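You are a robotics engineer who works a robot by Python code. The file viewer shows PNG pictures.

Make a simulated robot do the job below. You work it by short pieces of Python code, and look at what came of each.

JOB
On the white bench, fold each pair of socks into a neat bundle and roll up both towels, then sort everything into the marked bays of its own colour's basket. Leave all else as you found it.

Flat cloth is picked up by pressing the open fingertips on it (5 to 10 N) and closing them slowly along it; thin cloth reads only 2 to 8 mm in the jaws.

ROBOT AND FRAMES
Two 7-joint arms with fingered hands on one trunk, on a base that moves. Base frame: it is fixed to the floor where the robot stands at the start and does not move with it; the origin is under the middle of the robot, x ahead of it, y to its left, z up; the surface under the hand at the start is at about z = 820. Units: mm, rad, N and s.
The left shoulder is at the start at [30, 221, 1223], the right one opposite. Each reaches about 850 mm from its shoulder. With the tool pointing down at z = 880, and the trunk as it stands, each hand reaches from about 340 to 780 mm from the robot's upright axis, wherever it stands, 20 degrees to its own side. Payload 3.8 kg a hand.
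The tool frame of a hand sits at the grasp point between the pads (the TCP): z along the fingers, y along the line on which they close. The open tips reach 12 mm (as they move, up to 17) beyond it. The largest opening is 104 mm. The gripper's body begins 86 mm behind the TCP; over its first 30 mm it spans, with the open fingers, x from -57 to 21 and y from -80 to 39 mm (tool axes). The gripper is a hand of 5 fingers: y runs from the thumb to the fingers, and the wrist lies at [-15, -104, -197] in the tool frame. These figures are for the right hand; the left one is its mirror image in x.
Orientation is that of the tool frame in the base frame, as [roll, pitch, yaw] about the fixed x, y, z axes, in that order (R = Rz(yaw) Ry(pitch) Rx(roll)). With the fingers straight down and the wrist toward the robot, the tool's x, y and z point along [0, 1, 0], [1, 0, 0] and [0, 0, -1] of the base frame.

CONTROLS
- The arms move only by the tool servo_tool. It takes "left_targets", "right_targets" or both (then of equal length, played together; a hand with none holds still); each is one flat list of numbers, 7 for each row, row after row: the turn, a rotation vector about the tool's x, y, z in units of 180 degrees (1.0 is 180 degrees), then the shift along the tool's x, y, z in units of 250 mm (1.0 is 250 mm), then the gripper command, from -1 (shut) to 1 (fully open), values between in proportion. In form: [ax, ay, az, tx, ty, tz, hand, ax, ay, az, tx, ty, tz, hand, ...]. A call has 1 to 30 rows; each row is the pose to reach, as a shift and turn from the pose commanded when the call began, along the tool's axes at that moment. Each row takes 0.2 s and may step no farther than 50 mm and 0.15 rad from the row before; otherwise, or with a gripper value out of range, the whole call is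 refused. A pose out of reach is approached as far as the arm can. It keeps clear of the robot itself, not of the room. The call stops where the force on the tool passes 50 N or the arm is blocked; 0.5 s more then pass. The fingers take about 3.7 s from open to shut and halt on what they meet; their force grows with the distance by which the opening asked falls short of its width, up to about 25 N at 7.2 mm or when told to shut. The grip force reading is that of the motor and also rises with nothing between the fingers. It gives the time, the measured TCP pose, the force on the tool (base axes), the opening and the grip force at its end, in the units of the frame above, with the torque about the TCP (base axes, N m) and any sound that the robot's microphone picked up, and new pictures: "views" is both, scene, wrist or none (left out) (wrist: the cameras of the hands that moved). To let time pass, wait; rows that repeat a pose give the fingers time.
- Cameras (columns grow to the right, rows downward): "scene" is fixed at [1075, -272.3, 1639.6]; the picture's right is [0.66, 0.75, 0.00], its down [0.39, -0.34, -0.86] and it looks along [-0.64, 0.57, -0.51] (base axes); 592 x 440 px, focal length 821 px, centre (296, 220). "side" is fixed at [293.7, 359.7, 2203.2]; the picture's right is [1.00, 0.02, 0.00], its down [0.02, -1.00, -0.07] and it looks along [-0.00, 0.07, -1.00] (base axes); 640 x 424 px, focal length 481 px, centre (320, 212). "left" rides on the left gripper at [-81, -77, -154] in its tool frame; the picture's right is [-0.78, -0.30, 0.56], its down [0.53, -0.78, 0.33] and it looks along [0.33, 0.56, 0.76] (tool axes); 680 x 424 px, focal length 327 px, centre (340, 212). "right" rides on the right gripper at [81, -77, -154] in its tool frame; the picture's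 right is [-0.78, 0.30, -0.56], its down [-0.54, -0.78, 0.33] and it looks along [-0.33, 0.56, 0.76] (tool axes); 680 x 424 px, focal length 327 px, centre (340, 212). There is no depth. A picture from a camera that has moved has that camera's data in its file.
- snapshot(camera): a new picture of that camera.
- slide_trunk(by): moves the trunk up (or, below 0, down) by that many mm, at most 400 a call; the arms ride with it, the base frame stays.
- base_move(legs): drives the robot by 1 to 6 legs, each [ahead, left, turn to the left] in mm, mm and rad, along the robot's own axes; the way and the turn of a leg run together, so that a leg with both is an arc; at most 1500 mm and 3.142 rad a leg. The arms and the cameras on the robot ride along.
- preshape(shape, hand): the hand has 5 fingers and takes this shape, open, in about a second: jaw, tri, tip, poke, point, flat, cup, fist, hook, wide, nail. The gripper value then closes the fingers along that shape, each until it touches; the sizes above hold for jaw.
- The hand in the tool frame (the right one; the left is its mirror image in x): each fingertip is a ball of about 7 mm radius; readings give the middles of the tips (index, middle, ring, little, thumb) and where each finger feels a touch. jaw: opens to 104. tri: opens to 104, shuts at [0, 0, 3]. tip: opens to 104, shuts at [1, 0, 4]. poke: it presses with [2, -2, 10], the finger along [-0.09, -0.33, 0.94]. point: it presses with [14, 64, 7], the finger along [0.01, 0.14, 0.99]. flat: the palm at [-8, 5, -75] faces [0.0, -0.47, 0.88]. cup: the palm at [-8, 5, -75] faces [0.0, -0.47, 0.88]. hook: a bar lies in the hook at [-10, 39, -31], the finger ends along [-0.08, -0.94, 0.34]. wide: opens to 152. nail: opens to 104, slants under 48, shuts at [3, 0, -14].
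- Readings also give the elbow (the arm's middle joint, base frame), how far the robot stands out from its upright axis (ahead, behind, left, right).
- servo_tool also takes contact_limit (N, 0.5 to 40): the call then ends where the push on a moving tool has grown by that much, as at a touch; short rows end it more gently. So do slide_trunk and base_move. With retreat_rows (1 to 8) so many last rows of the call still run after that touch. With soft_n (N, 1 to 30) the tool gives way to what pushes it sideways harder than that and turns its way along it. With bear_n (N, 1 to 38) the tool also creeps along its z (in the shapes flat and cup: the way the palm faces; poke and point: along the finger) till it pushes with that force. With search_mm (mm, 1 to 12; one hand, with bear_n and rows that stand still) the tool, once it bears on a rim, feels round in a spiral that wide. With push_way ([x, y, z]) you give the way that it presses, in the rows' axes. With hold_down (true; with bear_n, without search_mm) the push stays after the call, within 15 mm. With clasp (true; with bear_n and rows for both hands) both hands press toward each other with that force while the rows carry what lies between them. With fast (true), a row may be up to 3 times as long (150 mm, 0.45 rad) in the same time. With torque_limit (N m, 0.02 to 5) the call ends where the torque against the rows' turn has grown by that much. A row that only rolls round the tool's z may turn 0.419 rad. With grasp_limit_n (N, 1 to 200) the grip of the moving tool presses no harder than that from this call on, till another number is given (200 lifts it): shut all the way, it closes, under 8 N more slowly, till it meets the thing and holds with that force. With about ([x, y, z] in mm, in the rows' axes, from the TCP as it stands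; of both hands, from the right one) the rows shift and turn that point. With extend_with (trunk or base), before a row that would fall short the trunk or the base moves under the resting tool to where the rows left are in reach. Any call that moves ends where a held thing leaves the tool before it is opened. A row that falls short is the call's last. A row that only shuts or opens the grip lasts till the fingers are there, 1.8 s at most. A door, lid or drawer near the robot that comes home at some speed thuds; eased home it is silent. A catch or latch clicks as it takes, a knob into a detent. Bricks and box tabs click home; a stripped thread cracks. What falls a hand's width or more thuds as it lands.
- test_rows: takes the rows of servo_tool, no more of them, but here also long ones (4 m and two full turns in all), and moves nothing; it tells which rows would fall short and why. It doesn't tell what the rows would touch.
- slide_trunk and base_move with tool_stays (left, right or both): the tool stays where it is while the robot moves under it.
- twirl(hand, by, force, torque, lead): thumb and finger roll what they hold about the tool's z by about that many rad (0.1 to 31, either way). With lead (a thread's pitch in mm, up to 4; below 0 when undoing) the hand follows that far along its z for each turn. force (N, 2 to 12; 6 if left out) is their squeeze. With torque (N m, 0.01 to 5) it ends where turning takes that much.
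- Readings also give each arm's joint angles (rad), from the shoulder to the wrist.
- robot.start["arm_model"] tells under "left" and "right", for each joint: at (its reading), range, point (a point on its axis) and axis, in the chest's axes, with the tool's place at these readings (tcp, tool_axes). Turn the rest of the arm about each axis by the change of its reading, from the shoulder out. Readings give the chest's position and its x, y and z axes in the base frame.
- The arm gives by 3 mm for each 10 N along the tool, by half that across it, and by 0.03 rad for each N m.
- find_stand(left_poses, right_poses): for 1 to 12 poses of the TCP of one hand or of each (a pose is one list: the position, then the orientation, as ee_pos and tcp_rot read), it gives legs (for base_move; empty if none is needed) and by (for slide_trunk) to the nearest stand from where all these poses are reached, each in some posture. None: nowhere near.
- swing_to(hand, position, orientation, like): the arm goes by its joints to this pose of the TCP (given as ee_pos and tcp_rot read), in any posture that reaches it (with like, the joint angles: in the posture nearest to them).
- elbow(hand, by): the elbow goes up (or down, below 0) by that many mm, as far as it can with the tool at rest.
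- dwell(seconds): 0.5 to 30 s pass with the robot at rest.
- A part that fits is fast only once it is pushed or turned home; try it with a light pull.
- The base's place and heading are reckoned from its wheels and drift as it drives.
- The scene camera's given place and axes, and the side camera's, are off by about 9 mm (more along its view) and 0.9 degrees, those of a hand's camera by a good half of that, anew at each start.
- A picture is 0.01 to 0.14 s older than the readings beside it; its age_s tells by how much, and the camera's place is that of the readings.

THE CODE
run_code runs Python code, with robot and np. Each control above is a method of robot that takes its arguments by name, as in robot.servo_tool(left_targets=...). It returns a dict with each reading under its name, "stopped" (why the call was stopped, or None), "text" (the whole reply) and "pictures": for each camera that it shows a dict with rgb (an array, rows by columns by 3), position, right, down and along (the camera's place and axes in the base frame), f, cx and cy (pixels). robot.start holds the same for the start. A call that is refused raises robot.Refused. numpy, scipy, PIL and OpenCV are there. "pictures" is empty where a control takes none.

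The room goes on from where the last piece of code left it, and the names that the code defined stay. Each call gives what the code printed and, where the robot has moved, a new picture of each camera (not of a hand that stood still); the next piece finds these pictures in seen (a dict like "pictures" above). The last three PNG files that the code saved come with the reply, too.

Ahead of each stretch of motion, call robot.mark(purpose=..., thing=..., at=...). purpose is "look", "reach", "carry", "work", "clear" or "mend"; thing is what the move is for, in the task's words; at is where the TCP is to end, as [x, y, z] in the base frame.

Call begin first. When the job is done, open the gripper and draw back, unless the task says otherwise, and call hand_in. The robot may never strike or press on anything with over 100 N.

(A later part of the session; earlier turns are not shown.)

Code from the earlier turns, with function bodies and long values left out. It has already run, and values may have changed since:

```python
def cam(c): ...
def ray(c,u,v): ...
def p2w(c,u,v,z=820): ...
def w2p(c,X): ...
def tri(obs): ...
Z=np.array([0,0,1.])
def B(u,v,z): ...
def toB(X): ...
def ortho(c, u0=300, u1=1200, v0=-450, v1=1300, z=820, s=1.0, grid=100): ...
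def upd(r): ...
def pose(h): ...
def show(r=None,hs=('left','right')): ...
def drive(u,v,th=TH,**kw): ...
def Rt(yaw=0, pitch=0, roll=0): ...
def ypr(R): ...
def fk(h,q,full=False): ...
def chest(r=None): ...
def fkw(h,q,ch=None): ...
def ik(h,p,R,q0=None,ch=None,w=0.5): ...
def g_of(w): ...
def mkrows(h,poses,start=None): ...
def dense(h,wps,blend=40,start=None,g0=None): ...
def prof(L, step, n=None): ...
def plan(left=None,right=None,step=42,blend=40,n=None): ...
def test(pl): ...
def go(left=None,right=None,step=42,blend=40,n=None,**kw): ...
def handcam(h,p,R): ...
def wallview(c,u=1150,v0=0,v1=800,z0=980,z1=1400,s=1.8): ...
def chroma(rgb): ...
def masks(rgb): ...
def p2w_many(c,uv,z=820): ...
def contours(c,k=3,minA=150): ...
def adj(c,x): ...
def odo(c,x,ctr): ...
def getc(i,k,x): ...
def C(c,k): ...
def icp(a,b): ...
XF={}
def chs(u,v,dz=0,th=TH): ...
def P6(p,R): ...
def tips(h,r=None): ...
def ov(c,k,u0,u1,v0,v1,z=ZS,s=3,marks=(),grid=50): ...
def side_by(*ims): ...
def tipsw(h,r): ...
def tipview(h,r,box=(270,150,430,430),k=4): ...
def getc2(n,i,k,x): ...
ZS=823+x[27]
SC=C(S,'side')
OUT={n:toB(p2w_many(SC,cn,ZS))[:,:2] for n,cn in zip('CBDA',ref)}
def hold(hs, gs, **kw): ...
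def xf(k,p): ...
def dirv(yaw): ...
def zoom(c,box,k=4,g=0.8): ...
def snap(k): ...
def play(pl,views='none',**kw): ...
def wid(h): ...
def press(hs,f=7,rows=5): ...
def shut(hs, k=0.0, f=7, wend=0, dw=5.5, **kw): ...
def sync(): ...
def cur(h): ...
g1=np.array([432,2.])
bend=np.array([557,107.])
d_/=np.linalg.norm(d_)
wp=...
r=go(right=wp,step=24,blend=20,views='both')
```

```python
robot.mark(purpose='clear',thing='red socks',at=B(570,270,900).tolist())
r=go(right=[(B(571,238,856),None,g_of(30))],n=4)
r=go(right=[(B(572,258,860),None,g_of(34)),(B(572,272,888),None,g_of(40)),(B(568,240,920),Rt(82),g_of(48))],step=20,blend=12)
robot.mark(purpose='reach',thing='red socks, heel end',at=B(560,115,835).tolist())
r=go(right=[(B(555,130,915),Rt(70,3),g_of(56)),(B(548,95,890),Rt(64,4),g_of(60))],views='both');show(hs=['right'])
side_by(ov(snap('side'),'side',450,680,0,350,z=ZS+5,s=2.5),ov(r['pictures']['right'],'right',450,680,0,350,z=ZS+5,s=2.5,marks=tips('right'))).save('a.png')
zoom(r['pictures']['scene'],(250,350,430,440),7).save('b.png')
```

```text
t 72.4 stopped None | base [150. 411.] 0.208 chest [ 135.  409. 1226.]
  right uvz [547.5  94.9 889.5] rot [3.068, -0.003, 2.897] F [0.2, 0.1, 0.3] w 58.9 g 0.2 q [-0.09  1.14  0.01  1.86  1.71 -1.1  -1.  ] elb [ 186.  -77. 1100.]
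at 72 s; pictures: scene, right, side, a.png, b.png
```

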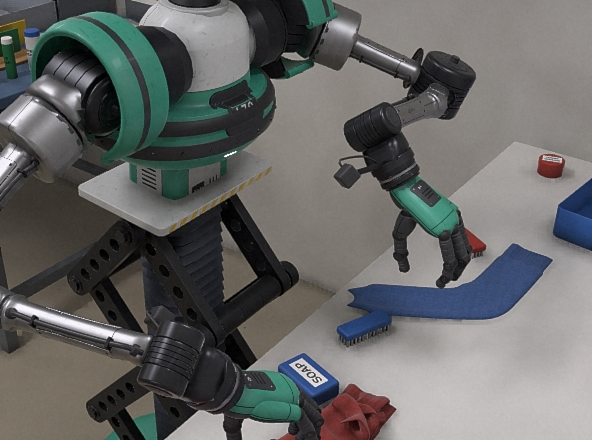

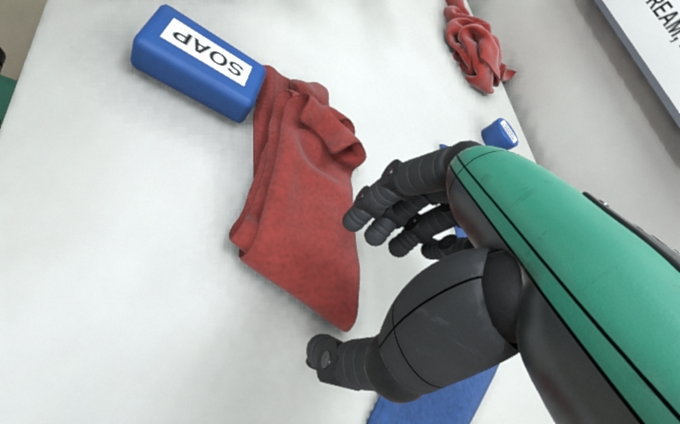

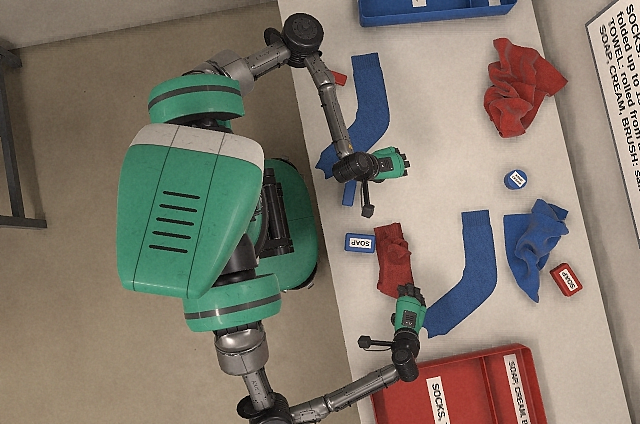

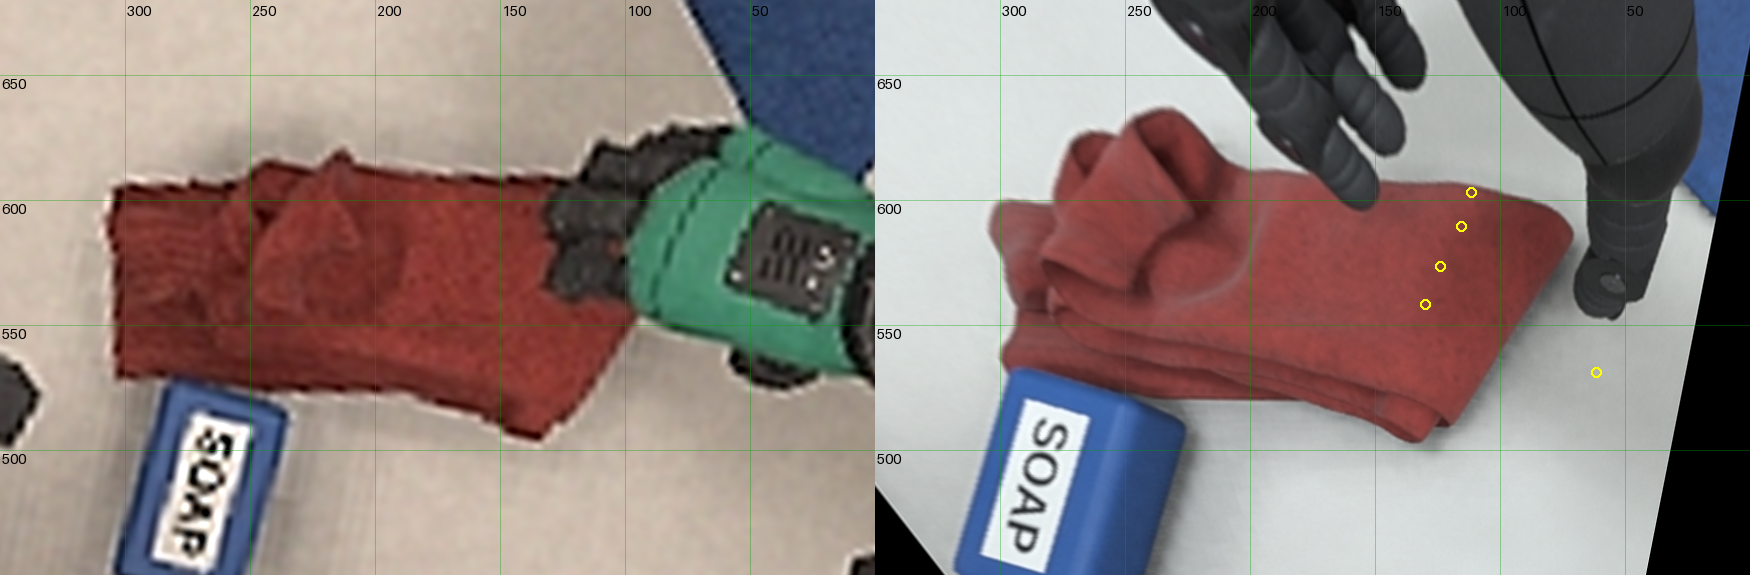

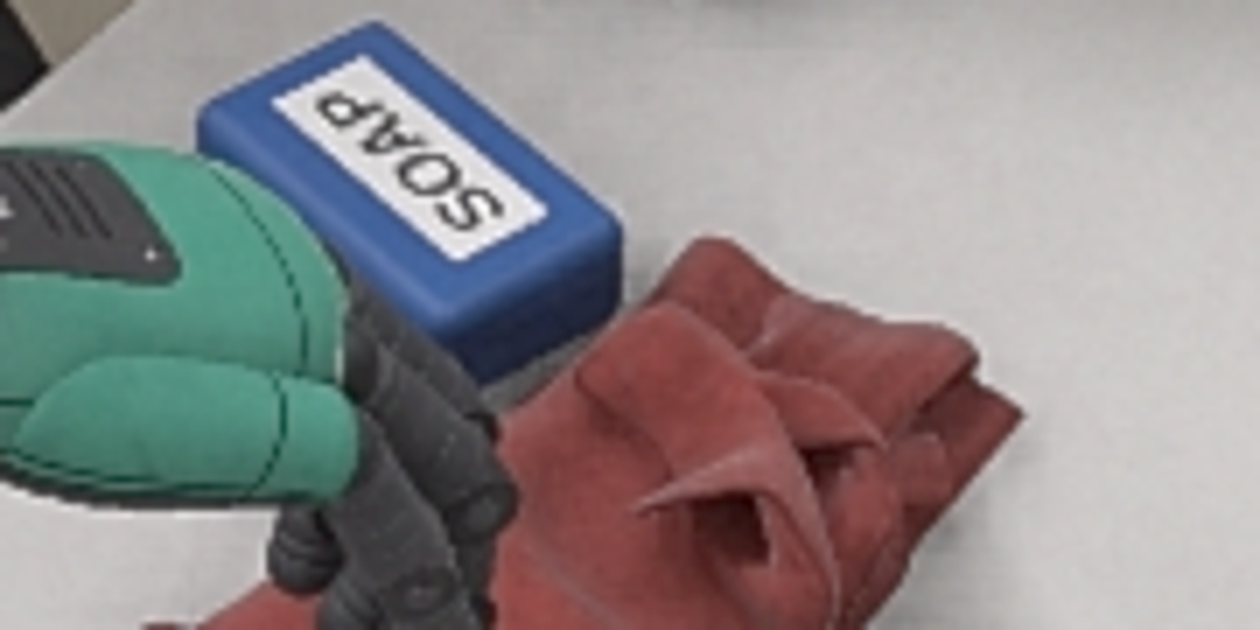

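```python
g2=np.array([547,96.])+(-9+24)*dirv(59)+3*dirv(149)
print(g2)
def fold2(p0,z0):
    return [(B(p0[0]+2,p0[1]+4,z0+22),Rt(60,14)),(B(558,148,893),Rt(72,5)),(B(561,198,917),Rt(88,-6)),(B(563,245,903),Rt(102,-18)),(B(564,275,876),Rt(110,-25))]
test(plan(right=[(B(*g2,836),Rt(59,14))]+fold2(g2,836),step=25))
```

```text
[552.15406922 110.40262374]
TEST 20 rows: every row is in reach
right fingertips at the last pose, as now bent (base frame): [[472.0, 410.0, 857.0], [486.0, 419.0, 857.0], [500.0, 430.0, 860.0], [508.0, 445.0, 870.0], [512.0, 357.0, 889.0]]
at 72 s; pictures: scene, side
```

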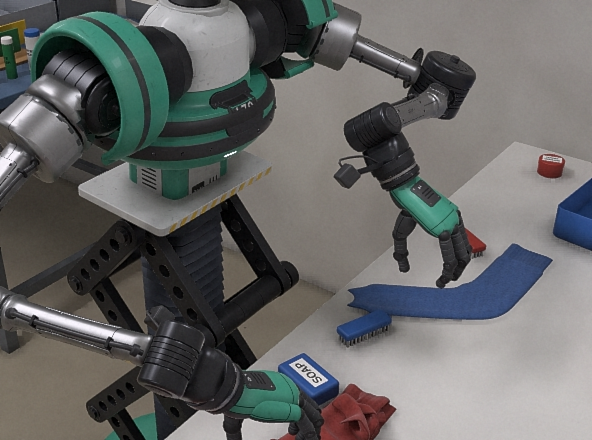

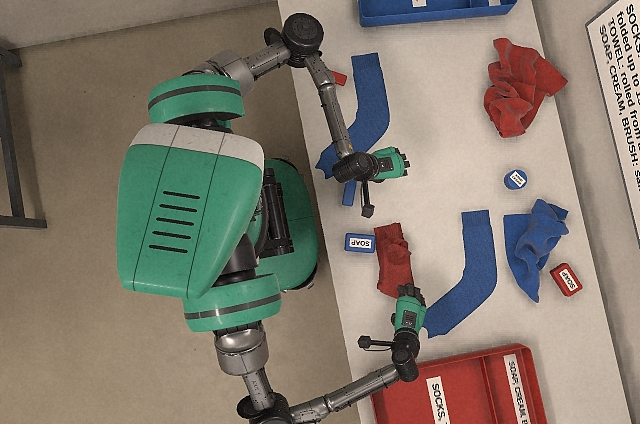

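```python
r=go(right=[(B(*g2,868),Rt(59,14),g_of(38)),(B(*g2,841),)],left=[(B(570,700,950),Rt(0,3),g_of(36))],step=42,blend=10)
r=press(['right'],f=7,rows=4);show(hs=['right']);print(tips('right').round(1),r['right_touch'])
def shut(hs,k=0.,f=7,wend=0,dw=5.5,dz=0,**kw):
    n=int(np.ceil(max(wid(h)-wend for h in hs)/dw));pl={}
    for h in hs:
        p,R=cur(h);w0=wid(h);y=R[:,1]*[1,1,0];y/=np.linalg.norm(y);kk=k[h] if isinstance(k,dict) else k
        ws=[w0+(wend-w0)*(i+1)/n for i in range(n)]+[wend]
        pl[h]=[(p+y*kk*(w0-max(w,8))/2+Z*dz*(w0-w)/(w0-wend),R,g_of(w)) for w in ws]
    return play(pl,**(dict(bear_n=f) if f else {}),**kw)
r=shut(['right'],k=0.5,f=7,dz=-2,views='wrist');show(hs=['right']);print(tips('right').round(1),r.get('right_touch'))
zoom(r['pictures']['right'],(200,150,450,400),4).save('a.png')
```

```text
t 75.5 stopped None | base [150. 411.] 0.208 chest [ 133.  409. 1226.]
  right uvz [553.7 112.3 833.8] rot [2.904, 0.003, 2.809] F [-0.6, -2.1, 7.6] w 39.1 g 0.1 q [-0.16  0.96  0.    1.77  1.72 -0.97 -1.17] elb [ 166.  -51. 1053.]
[[562.1 137.9 836.4]
 [577.  128.9 836.6]
 [590.9 120.7 840. ]
 [603.4 112.  852.6]
 [540.8  90.3 823.9]] [None, None, None, None, [3.9, -30.5, 11.5]]
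t 77.8 stopped None | base [150. 411.] 0.208 chest [ 134.  410. 1226.]
  right uvz [558.1 119.9 830. ] rot [2.896, 0.007, 2.812] F [-0.6, 0.0, 7.9] w 10.1 g 24.6 q [-0.13  0.94 -0.02  1.76  1.71 -0.96 -1.17] elb [ 170.  -47. 1048.]
[[560.5 135.9 829.8]
 [574.3 124.7 830.3]
 [585.8 112.2 831.5]
 [597.2 102.9 844.8]
 [554.7 117.3 830.5]] None
at 78 s; pictures: scene, right, left, side, a.png
```

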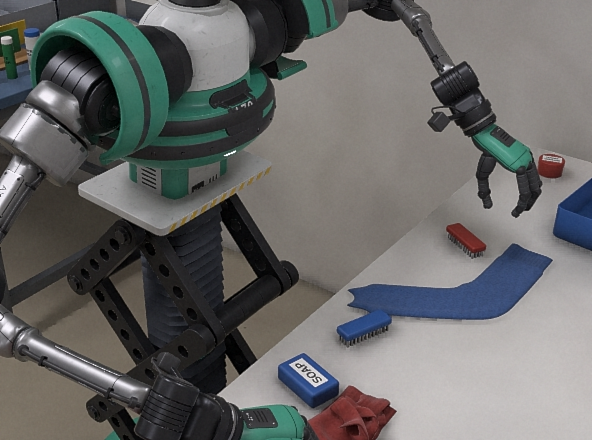

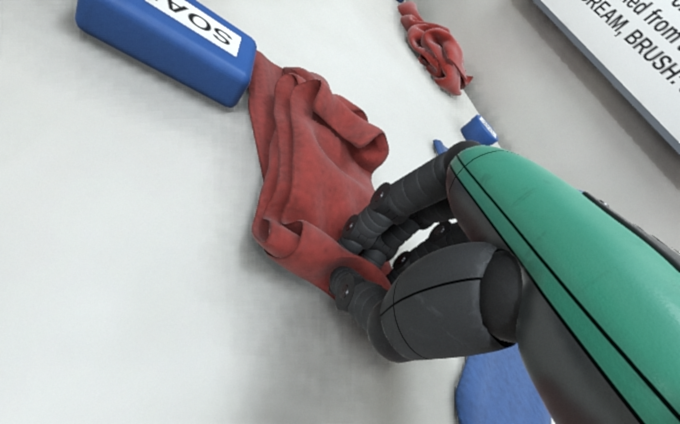

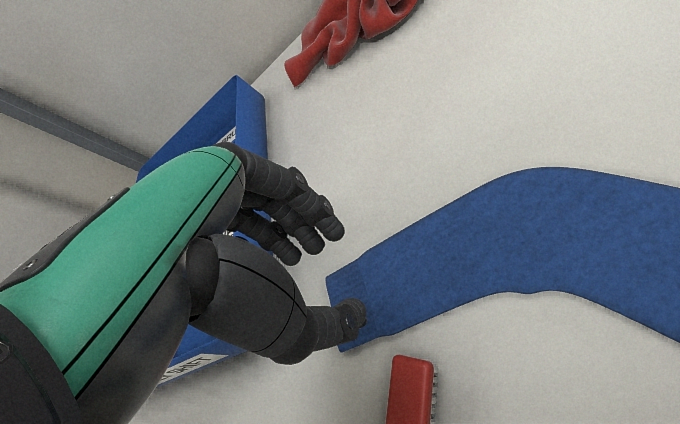

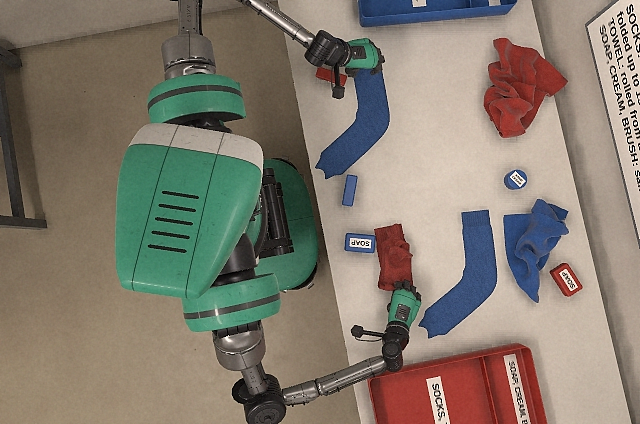

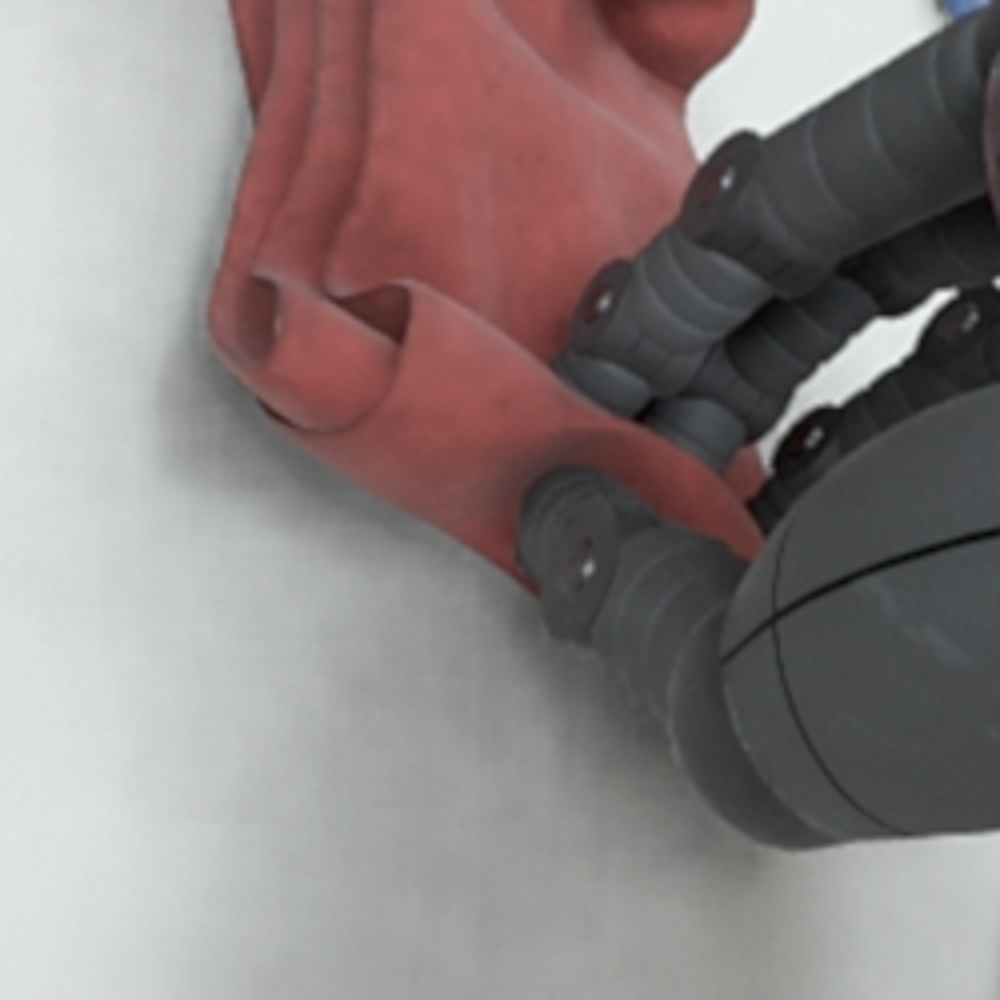

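```python
robot.mark(purpose='work',thing='red socks, fold over the toes',at=B(564,264,876).tolist())
wp=[(B(559,126,853),Rt(60,14)),(B(560,155,892),Rt(72,5)),(B(562,200,912),Rt(88,-6)),(B(564,242,899),Rt(102,-18)),(B(565,264,876),Rt(110,-25))]
r=go(right=wp,step=24,blend=15,views='both');show(hs=['right'])
side_by(ov(snap('side'),'side',450,680,50,380,z=ZS+5,s=2.5),zoom(r['pictures']['scene'],(270,330,450,440),5)).save('a.png')
```

```text
t 81.9 stopped None | base [150. 411.] 0.208 chest [ 135.  409. 1226.]
  right uvz [564.7 264.1 872.7] rot [-2.705, 0.006, -2.582] F [0.6, -0.3, 0.1] w 0.0 g 25.0 q [ 0.76  0.64 -0.86  1.8   1.11 -1.67 -1.05] elb [ 347.   31. 1045.]
at 82 s; pictures: scene, right, side, a.png
```

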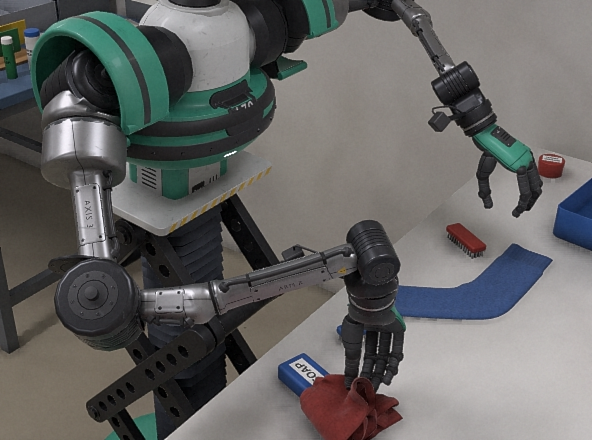

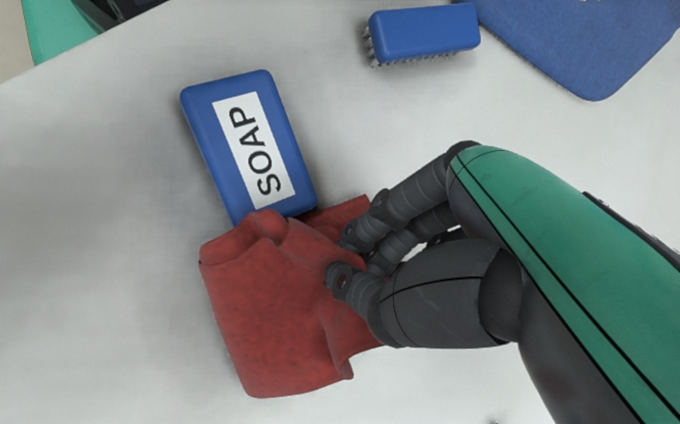

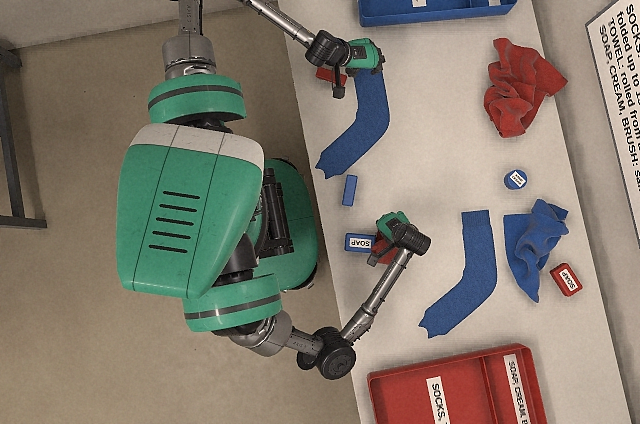

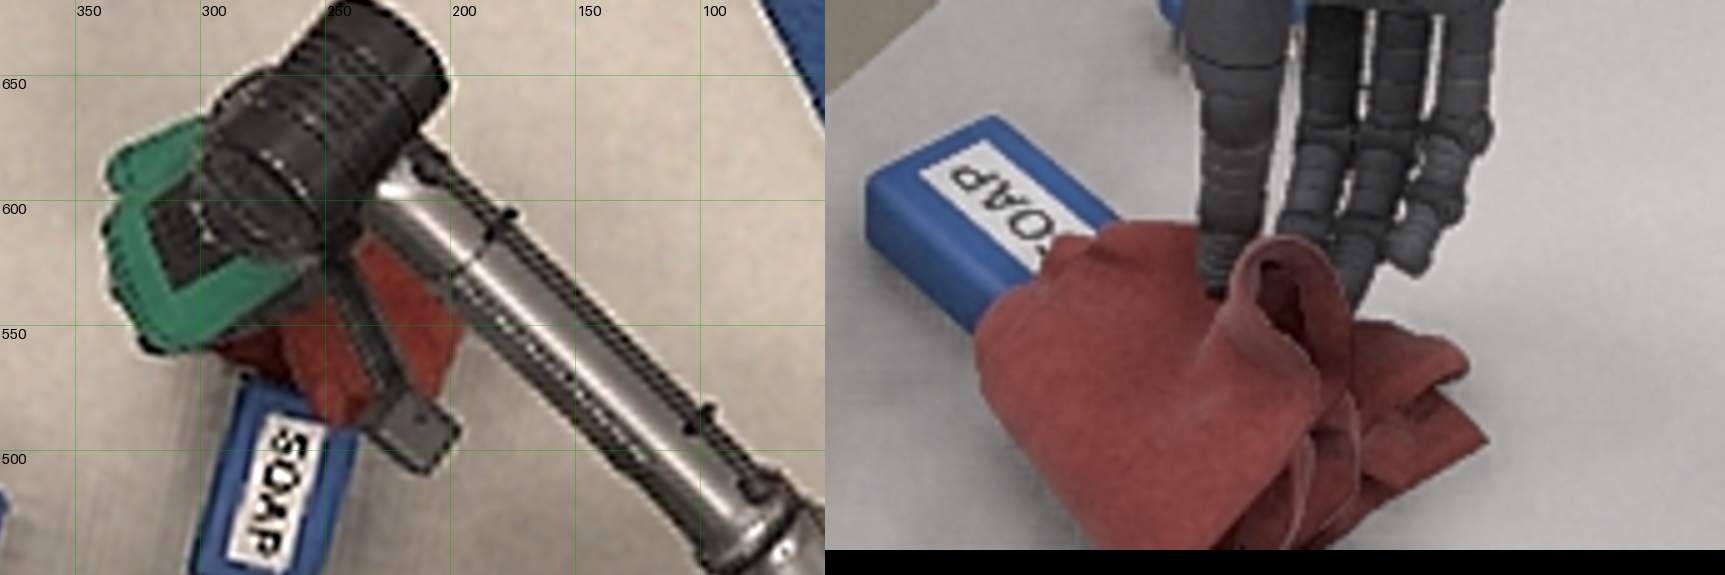

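```python
r=go(right=[(B(576,276,866),Rt(108,-25))],n=3)
robot.mark(purpose='clear',thing='red socks',at=B(590,290,930).tolist())
r=go(right=[(B(576,278,867),None,g_of(24))],n=4)
r=go(right=[(B(574,292,880),None,g_of(30)),(B(570,300,915),Rt(95,-15),g_of(34)),(B(520,380,960),Rt(50,0),g_of(36))],step=30,blend=12,views='both');show(hs=['right'])
side_by(ov(snap('side'),'side',450,680,50,380,z=ZS+15,s=2.5),zoom(r['pictures']['scene'],(270,330,450,440),5)).save('a.png')
```

```text
t 88.6 stopped None | base [150. 411.] 0.208 chest [ 135.  409. 1226.]
  right uvz [520.1 380.7 960.4] rot [-3.141, -0.009, 2.651] F [0.1, 0.1, -0.1] w 35.2 g 0.1 q [ 0.5   0.56 -0.66  2.28  0.74 -1.49  0.17] elb [ 305.   50. 1000.]
at 89 s; pictures: scene, right, side, a.png
```

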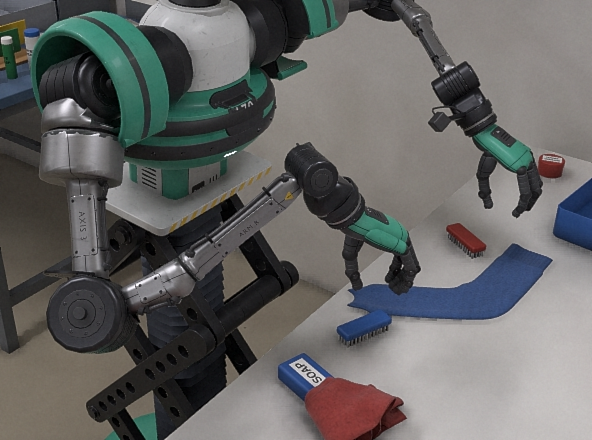

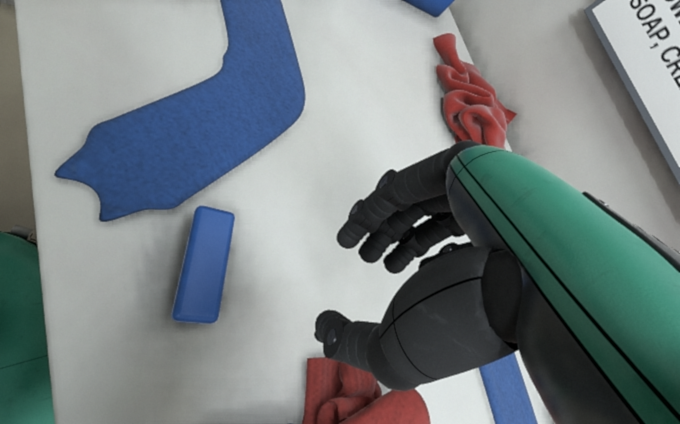

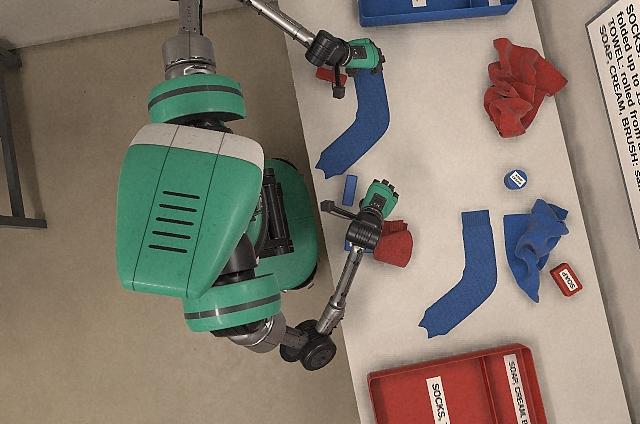

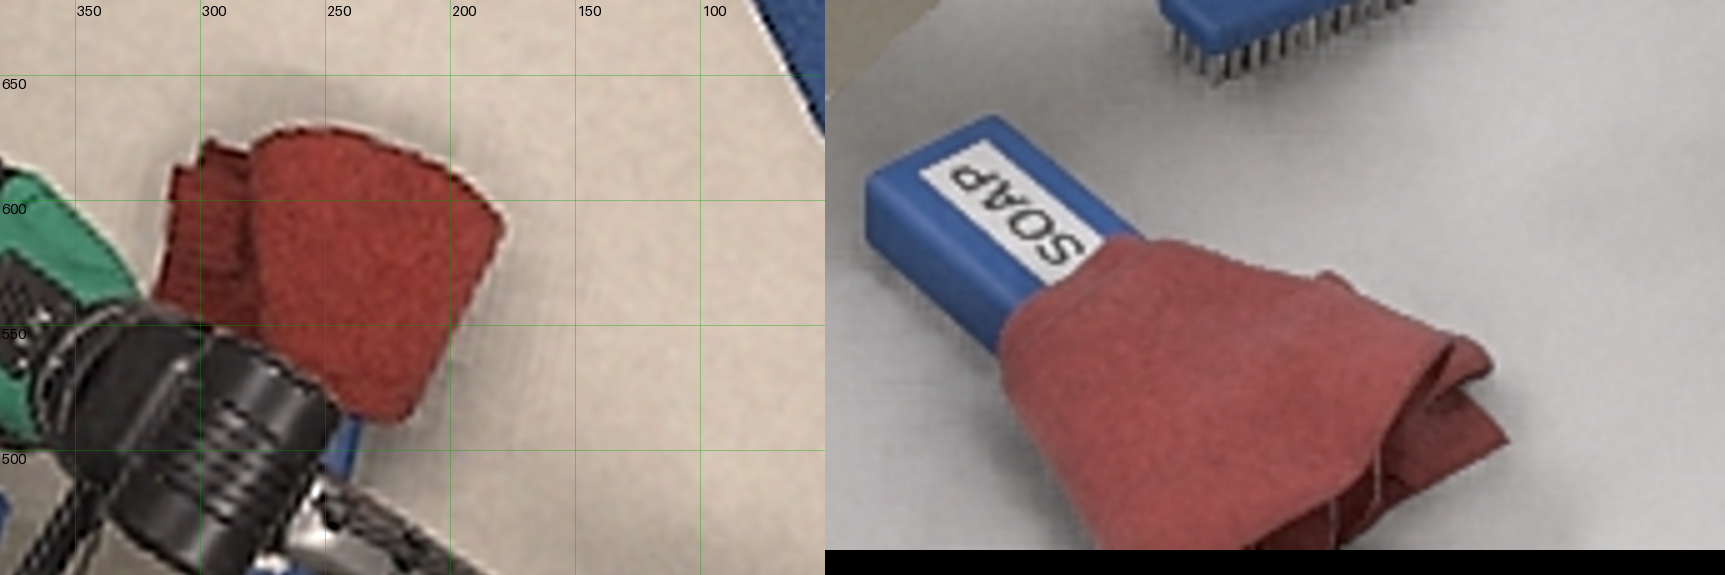

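```python
M,t,e=icp(OUT['D'],OUT['A']);XF['DA']=(M,t);print(np.degrees(np.arctan2(M[1,0],M[0,0])))
robot.mark(purpose='reach',thing='blue sock',at=B(795,272,832).tolist())
r=drive(170,150);sync();show()
# edge points and inward directions
eL=np.array([785,272.]);yL=-5;eR=np.array([617,30.]);yR=-32
gL=eL+16*dirv(yL);gR=eR+16*dirv(yR)
pl=plan(left=[(B(*(gL-[40,-30]),915),Rt(yL,5),g_of(34)),(B(*gL,862),)],right=[(B(*(gR-[20,-10]),915),Rt(yR,5),g_of(34)),(B(*gR,862),)])
test(pl)
ov(SC,None,560,900,-80,340,z=ZS,s=3,marks=[eL,eR]).save('a.png')
```

```text
3.9289269217817835
t 90.7 stopped None | base [161. 153.] 0.208 chest [ 154.  157. 1226.]
  left uvz [590.6 445.6 950. ] rot [3.087, 0.0, 1.778] F [0.0, 0.1, -0.1] w 37.0 g 0.0 q [ 1.02  1.54 -1.23  2.32  0.76 -0.94  1.04] elb [ 230.  667. 1211.]
  right uvz [539.9 126.2 960.5] rot [-3.14, -0.007, 2.649] F [0.0, 0.3, 0.2] w 35.2 g 0.0 q [ 0.5   0.56 -0.66  2.28  0.75 -1.49  0.16] elb [ 324. -206. 1000.]
TEST 14 rows: every row is in reach
left fingertips at the last pose, as now bent (base frame): [[754.0, 427.0, 860.0], [751.0, 444.0, 860.0], [750.0, 461.0, 864.0], [749.0, 475.0, 877.0], [702.0, 427.0, 857.0]]
right fingertips at the last pose, as now bent (base frame): [[639.0, 148.0, 860.0], [633.0, 132.0, 860.0], [627.0, 117.0, 864.0], [623.0, 102.0, 876.0], [590.0, 159.0, 857.0]]
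at 91 s; pictures: scene, right, left, side, a.png
```

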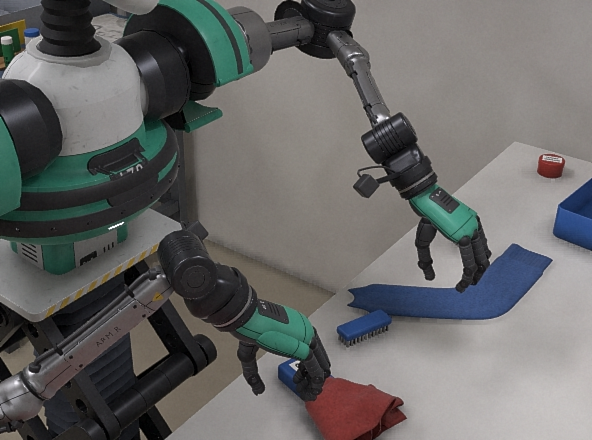

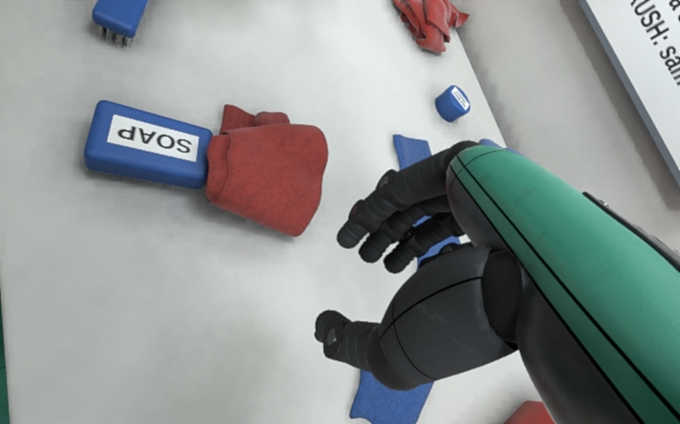

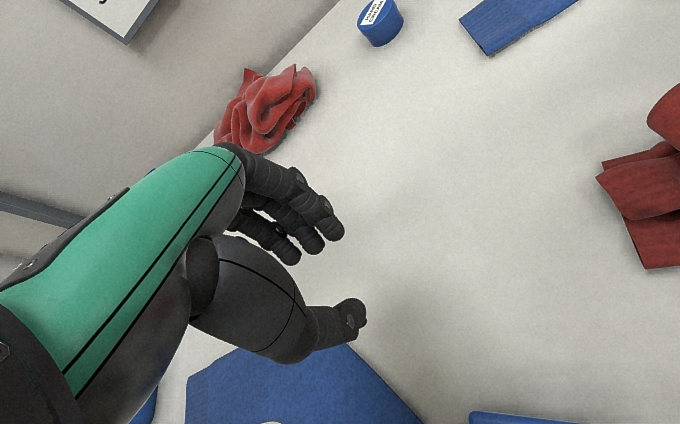

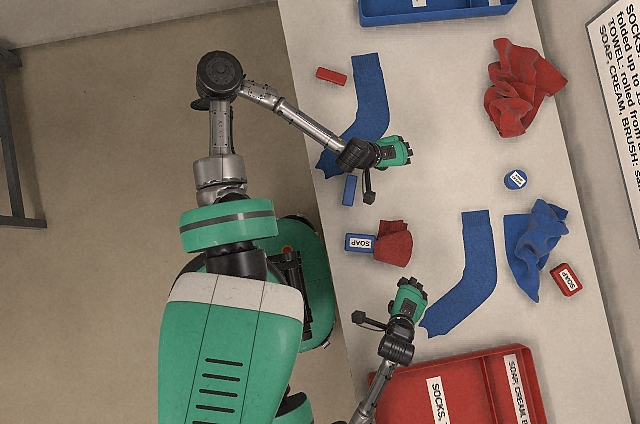

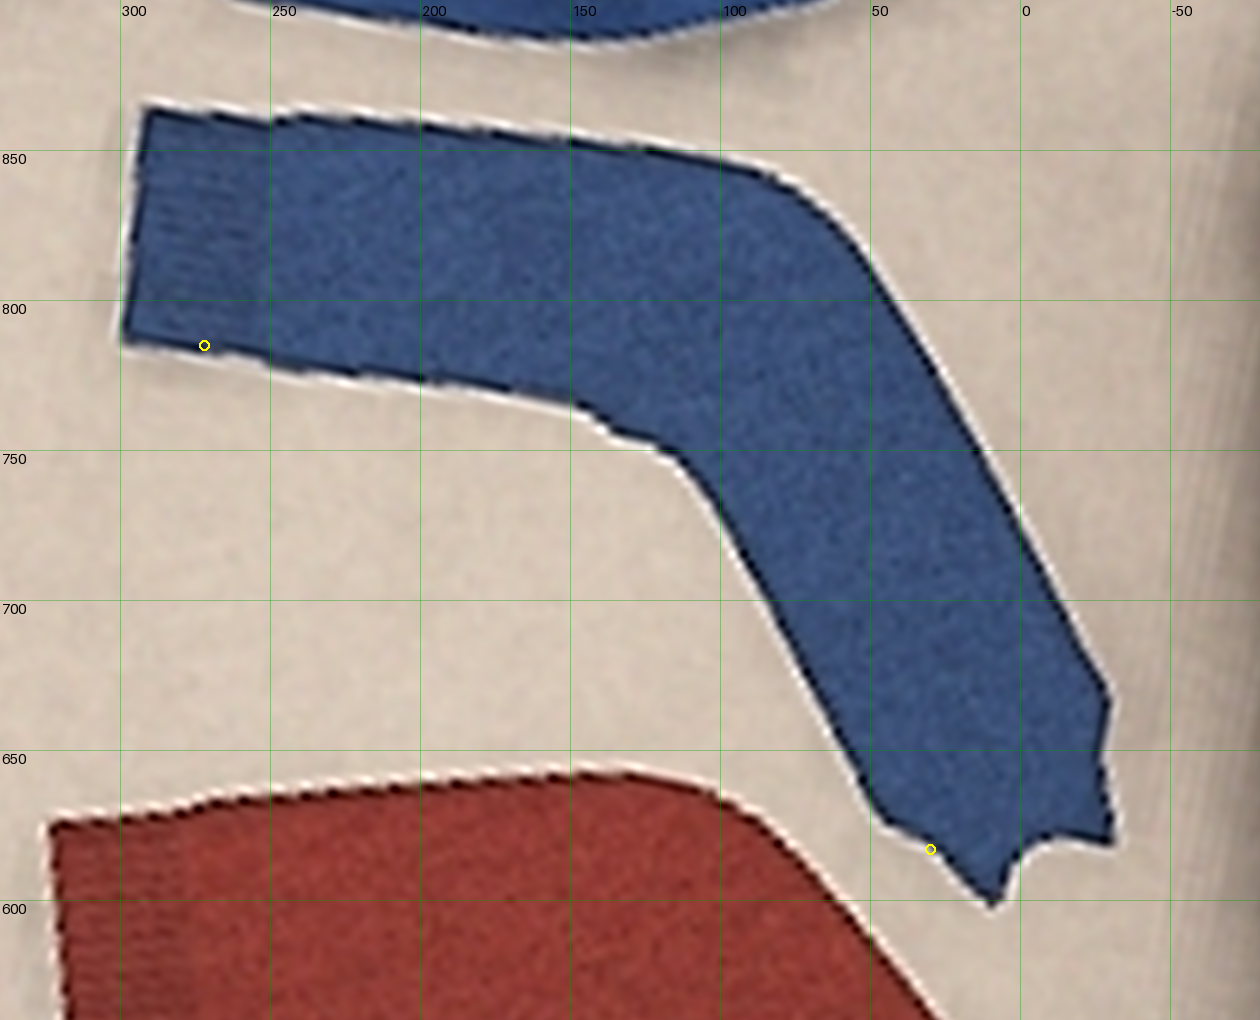

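```python
eR=np.array([622,37.]);gR=eR+16*dirv(yR)
pl=plan(left=[(B(*(gL-[40,-30]),915),Rt(yL,5),g_of(34)),(B(*gL,862),)],right=[(B(*(gR-[20,-10]),915),Rt(yR,5),g_of(34)),(B(*gR,862),)])
r=play(pl,views='wrist');show()
side_by(ov(r['pictures']['left'],'left',720,900,150,340,z=824,s=4,marks=list(tips('left'))+list(OUT['D'][::20])),ov(r['pictures']['right'],'right',570,750,-70,120,z=824,s=4,marks=list(tips('right'))+list(OUT['D'][::20]))).save('a.png')
```

```text
t 94.0 stopped None | base [161. 153.] 0.208 chest [ 155.  155. 1226.]
  left uvz [802.  269.1 862. ] rot [3.056, -0.007, 1.695] F [-0.3, 0.0, 0.0] w 34.7 g 0.0 q [ 1.11  0.53 -1.29  1.34  0.58 -0.94  0.89] elb [ 429.  499. 1097.]
  right uvz [635.5  26.5 861.3] rot [3.058, 0.002, 1.227] F [0.3, 0.3, 0.1] w 34.3 g 0.1 q [ 0.37  0.35 -0.71  1.94 -0.24 -1.71  1.2 ] elb [ 300. -147.  962.]
at 94 s; pictures: scene, right, left, side, a.png
```

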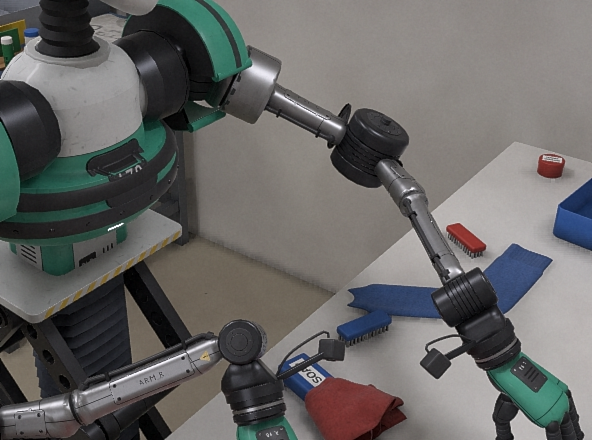

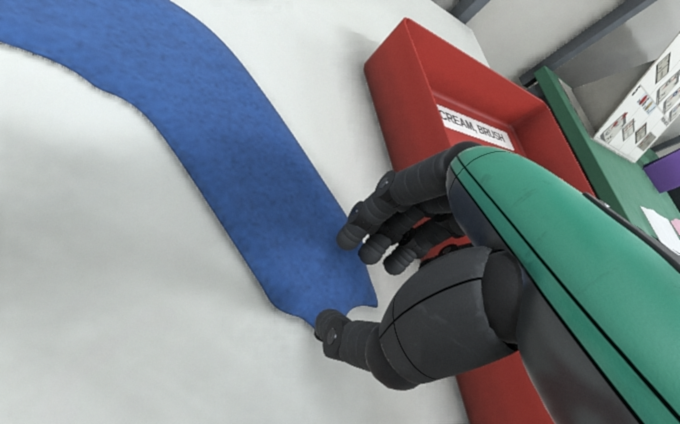

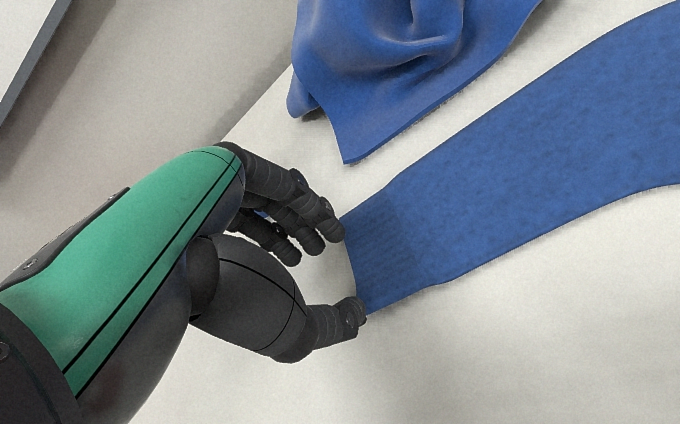

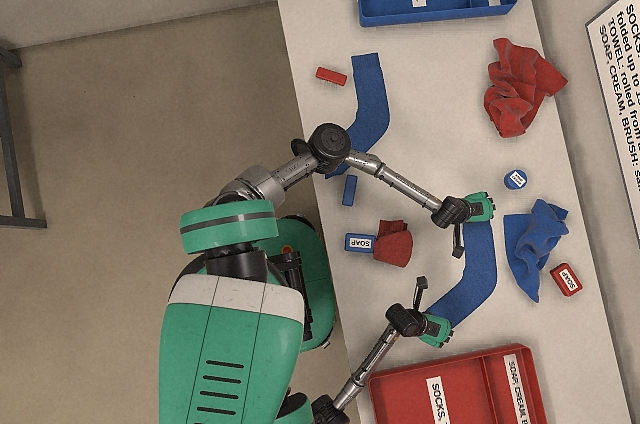

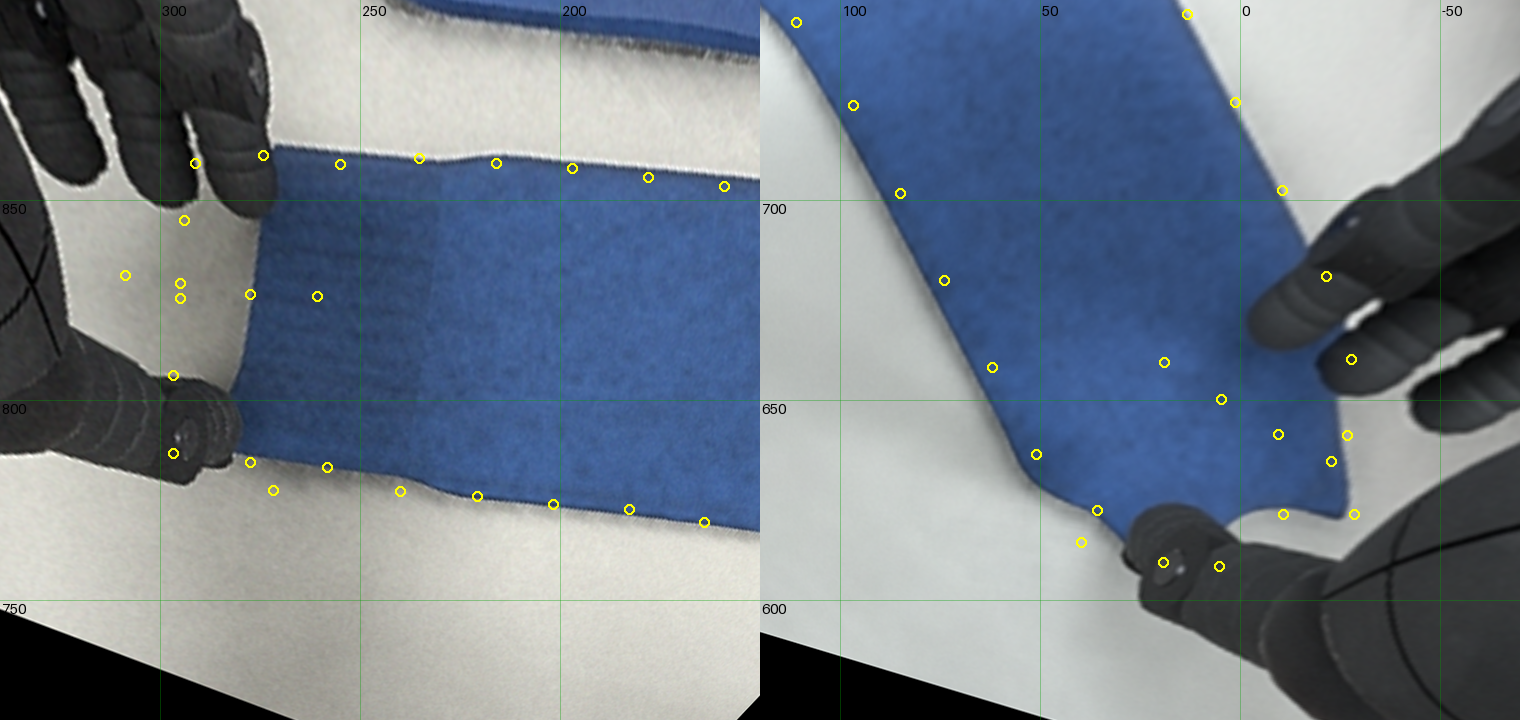

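```python
gL2=np.array([800,251.]);gR2=np.array([638,32.])
r=go(left=[(B(*gL2,850),),(B(*gL2,838),)],right=[(B(*gR2,848),),(B(*gR2,834),)],step=16,blend=6)
r=press(['left','right'],f=8,rows=4);show();print(tips('left').round(1),tips('right').round(1),r.get('left_touch'),r.get('right_touch'))
r=shut(['left','right'],k=0.6,f=8,views='wrist');show()
side_by(zoom(r['pictures']['left'],(250,150,500,400),3),zoom(r['pictures']['right'],(200,150,450,400),3)).save('a.png')
```

```text
t 96.7 stopped None | base [161. 153.] 0.208 chest [ 153.  155. 1226.]
  left uvz [799.9 250.  834.7] rot [3.058, -0.002, 1.696] F [-1.4, -0.4, 8.2] w 35.2 g 0.1 q [ 1.08  0.46 -1.3   1.25  0.53 -0.9   0.92] elb [ 432.  479. 1084.]
  right uvz [638.4  32.3 832.2] rot [3.058, -0.005, 1.221] F [-0.2, -0.4, 8.2] w 34.5 g 0.0 q [ 0.35  0.32 -0.73  1.86 -0.26 -1.63  1.24] elb [ 295. -141.  958.]
[[823.7 241.5 832.9]
 [824.3 258.4 832.5]
 [827.  275.8 836.6]
 [829.1 289.6 848.8]
 [775.3 252.4 830.3]] [[662.3  24.7 829.7]
 [653.   10.3 830.1]
 [644.   -3.8 834. ]
 [637.2 -17.1 845.6]
 [618.1  45.4 827.4]] [None, None, None, None, [-2.7, -27.9, 11.7]] [None, None, None, None, [3.5, -28.5, 11.5]]
t 98.8 stopped None | base [161. 153.] 0.206 chest [ 152.  155. 1226.]
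  left uvz [808.  248.9 832. ] rot [3.046, 0.0, 1.695] F [-2.0, -0.4, 9.1] w 8.1 g 25.3 q [ 1.08  0.44 -1.3   1.21  0.52 -0.87  0.91] elb [ 434.  472. 1083.]
  right uvz [644.6  28.2 830. ] rot [3.048, -0.005, 1.221] F [-1.3, -0.6, 11.1] w 5.5 g 25.2 q [ 0.36  0.32 -0.72  1.84 -0.26 -1.61  1.24] elb [ 297. -141.  959.]
at 99 s; pictures: scene, right, left, side, a.png
```

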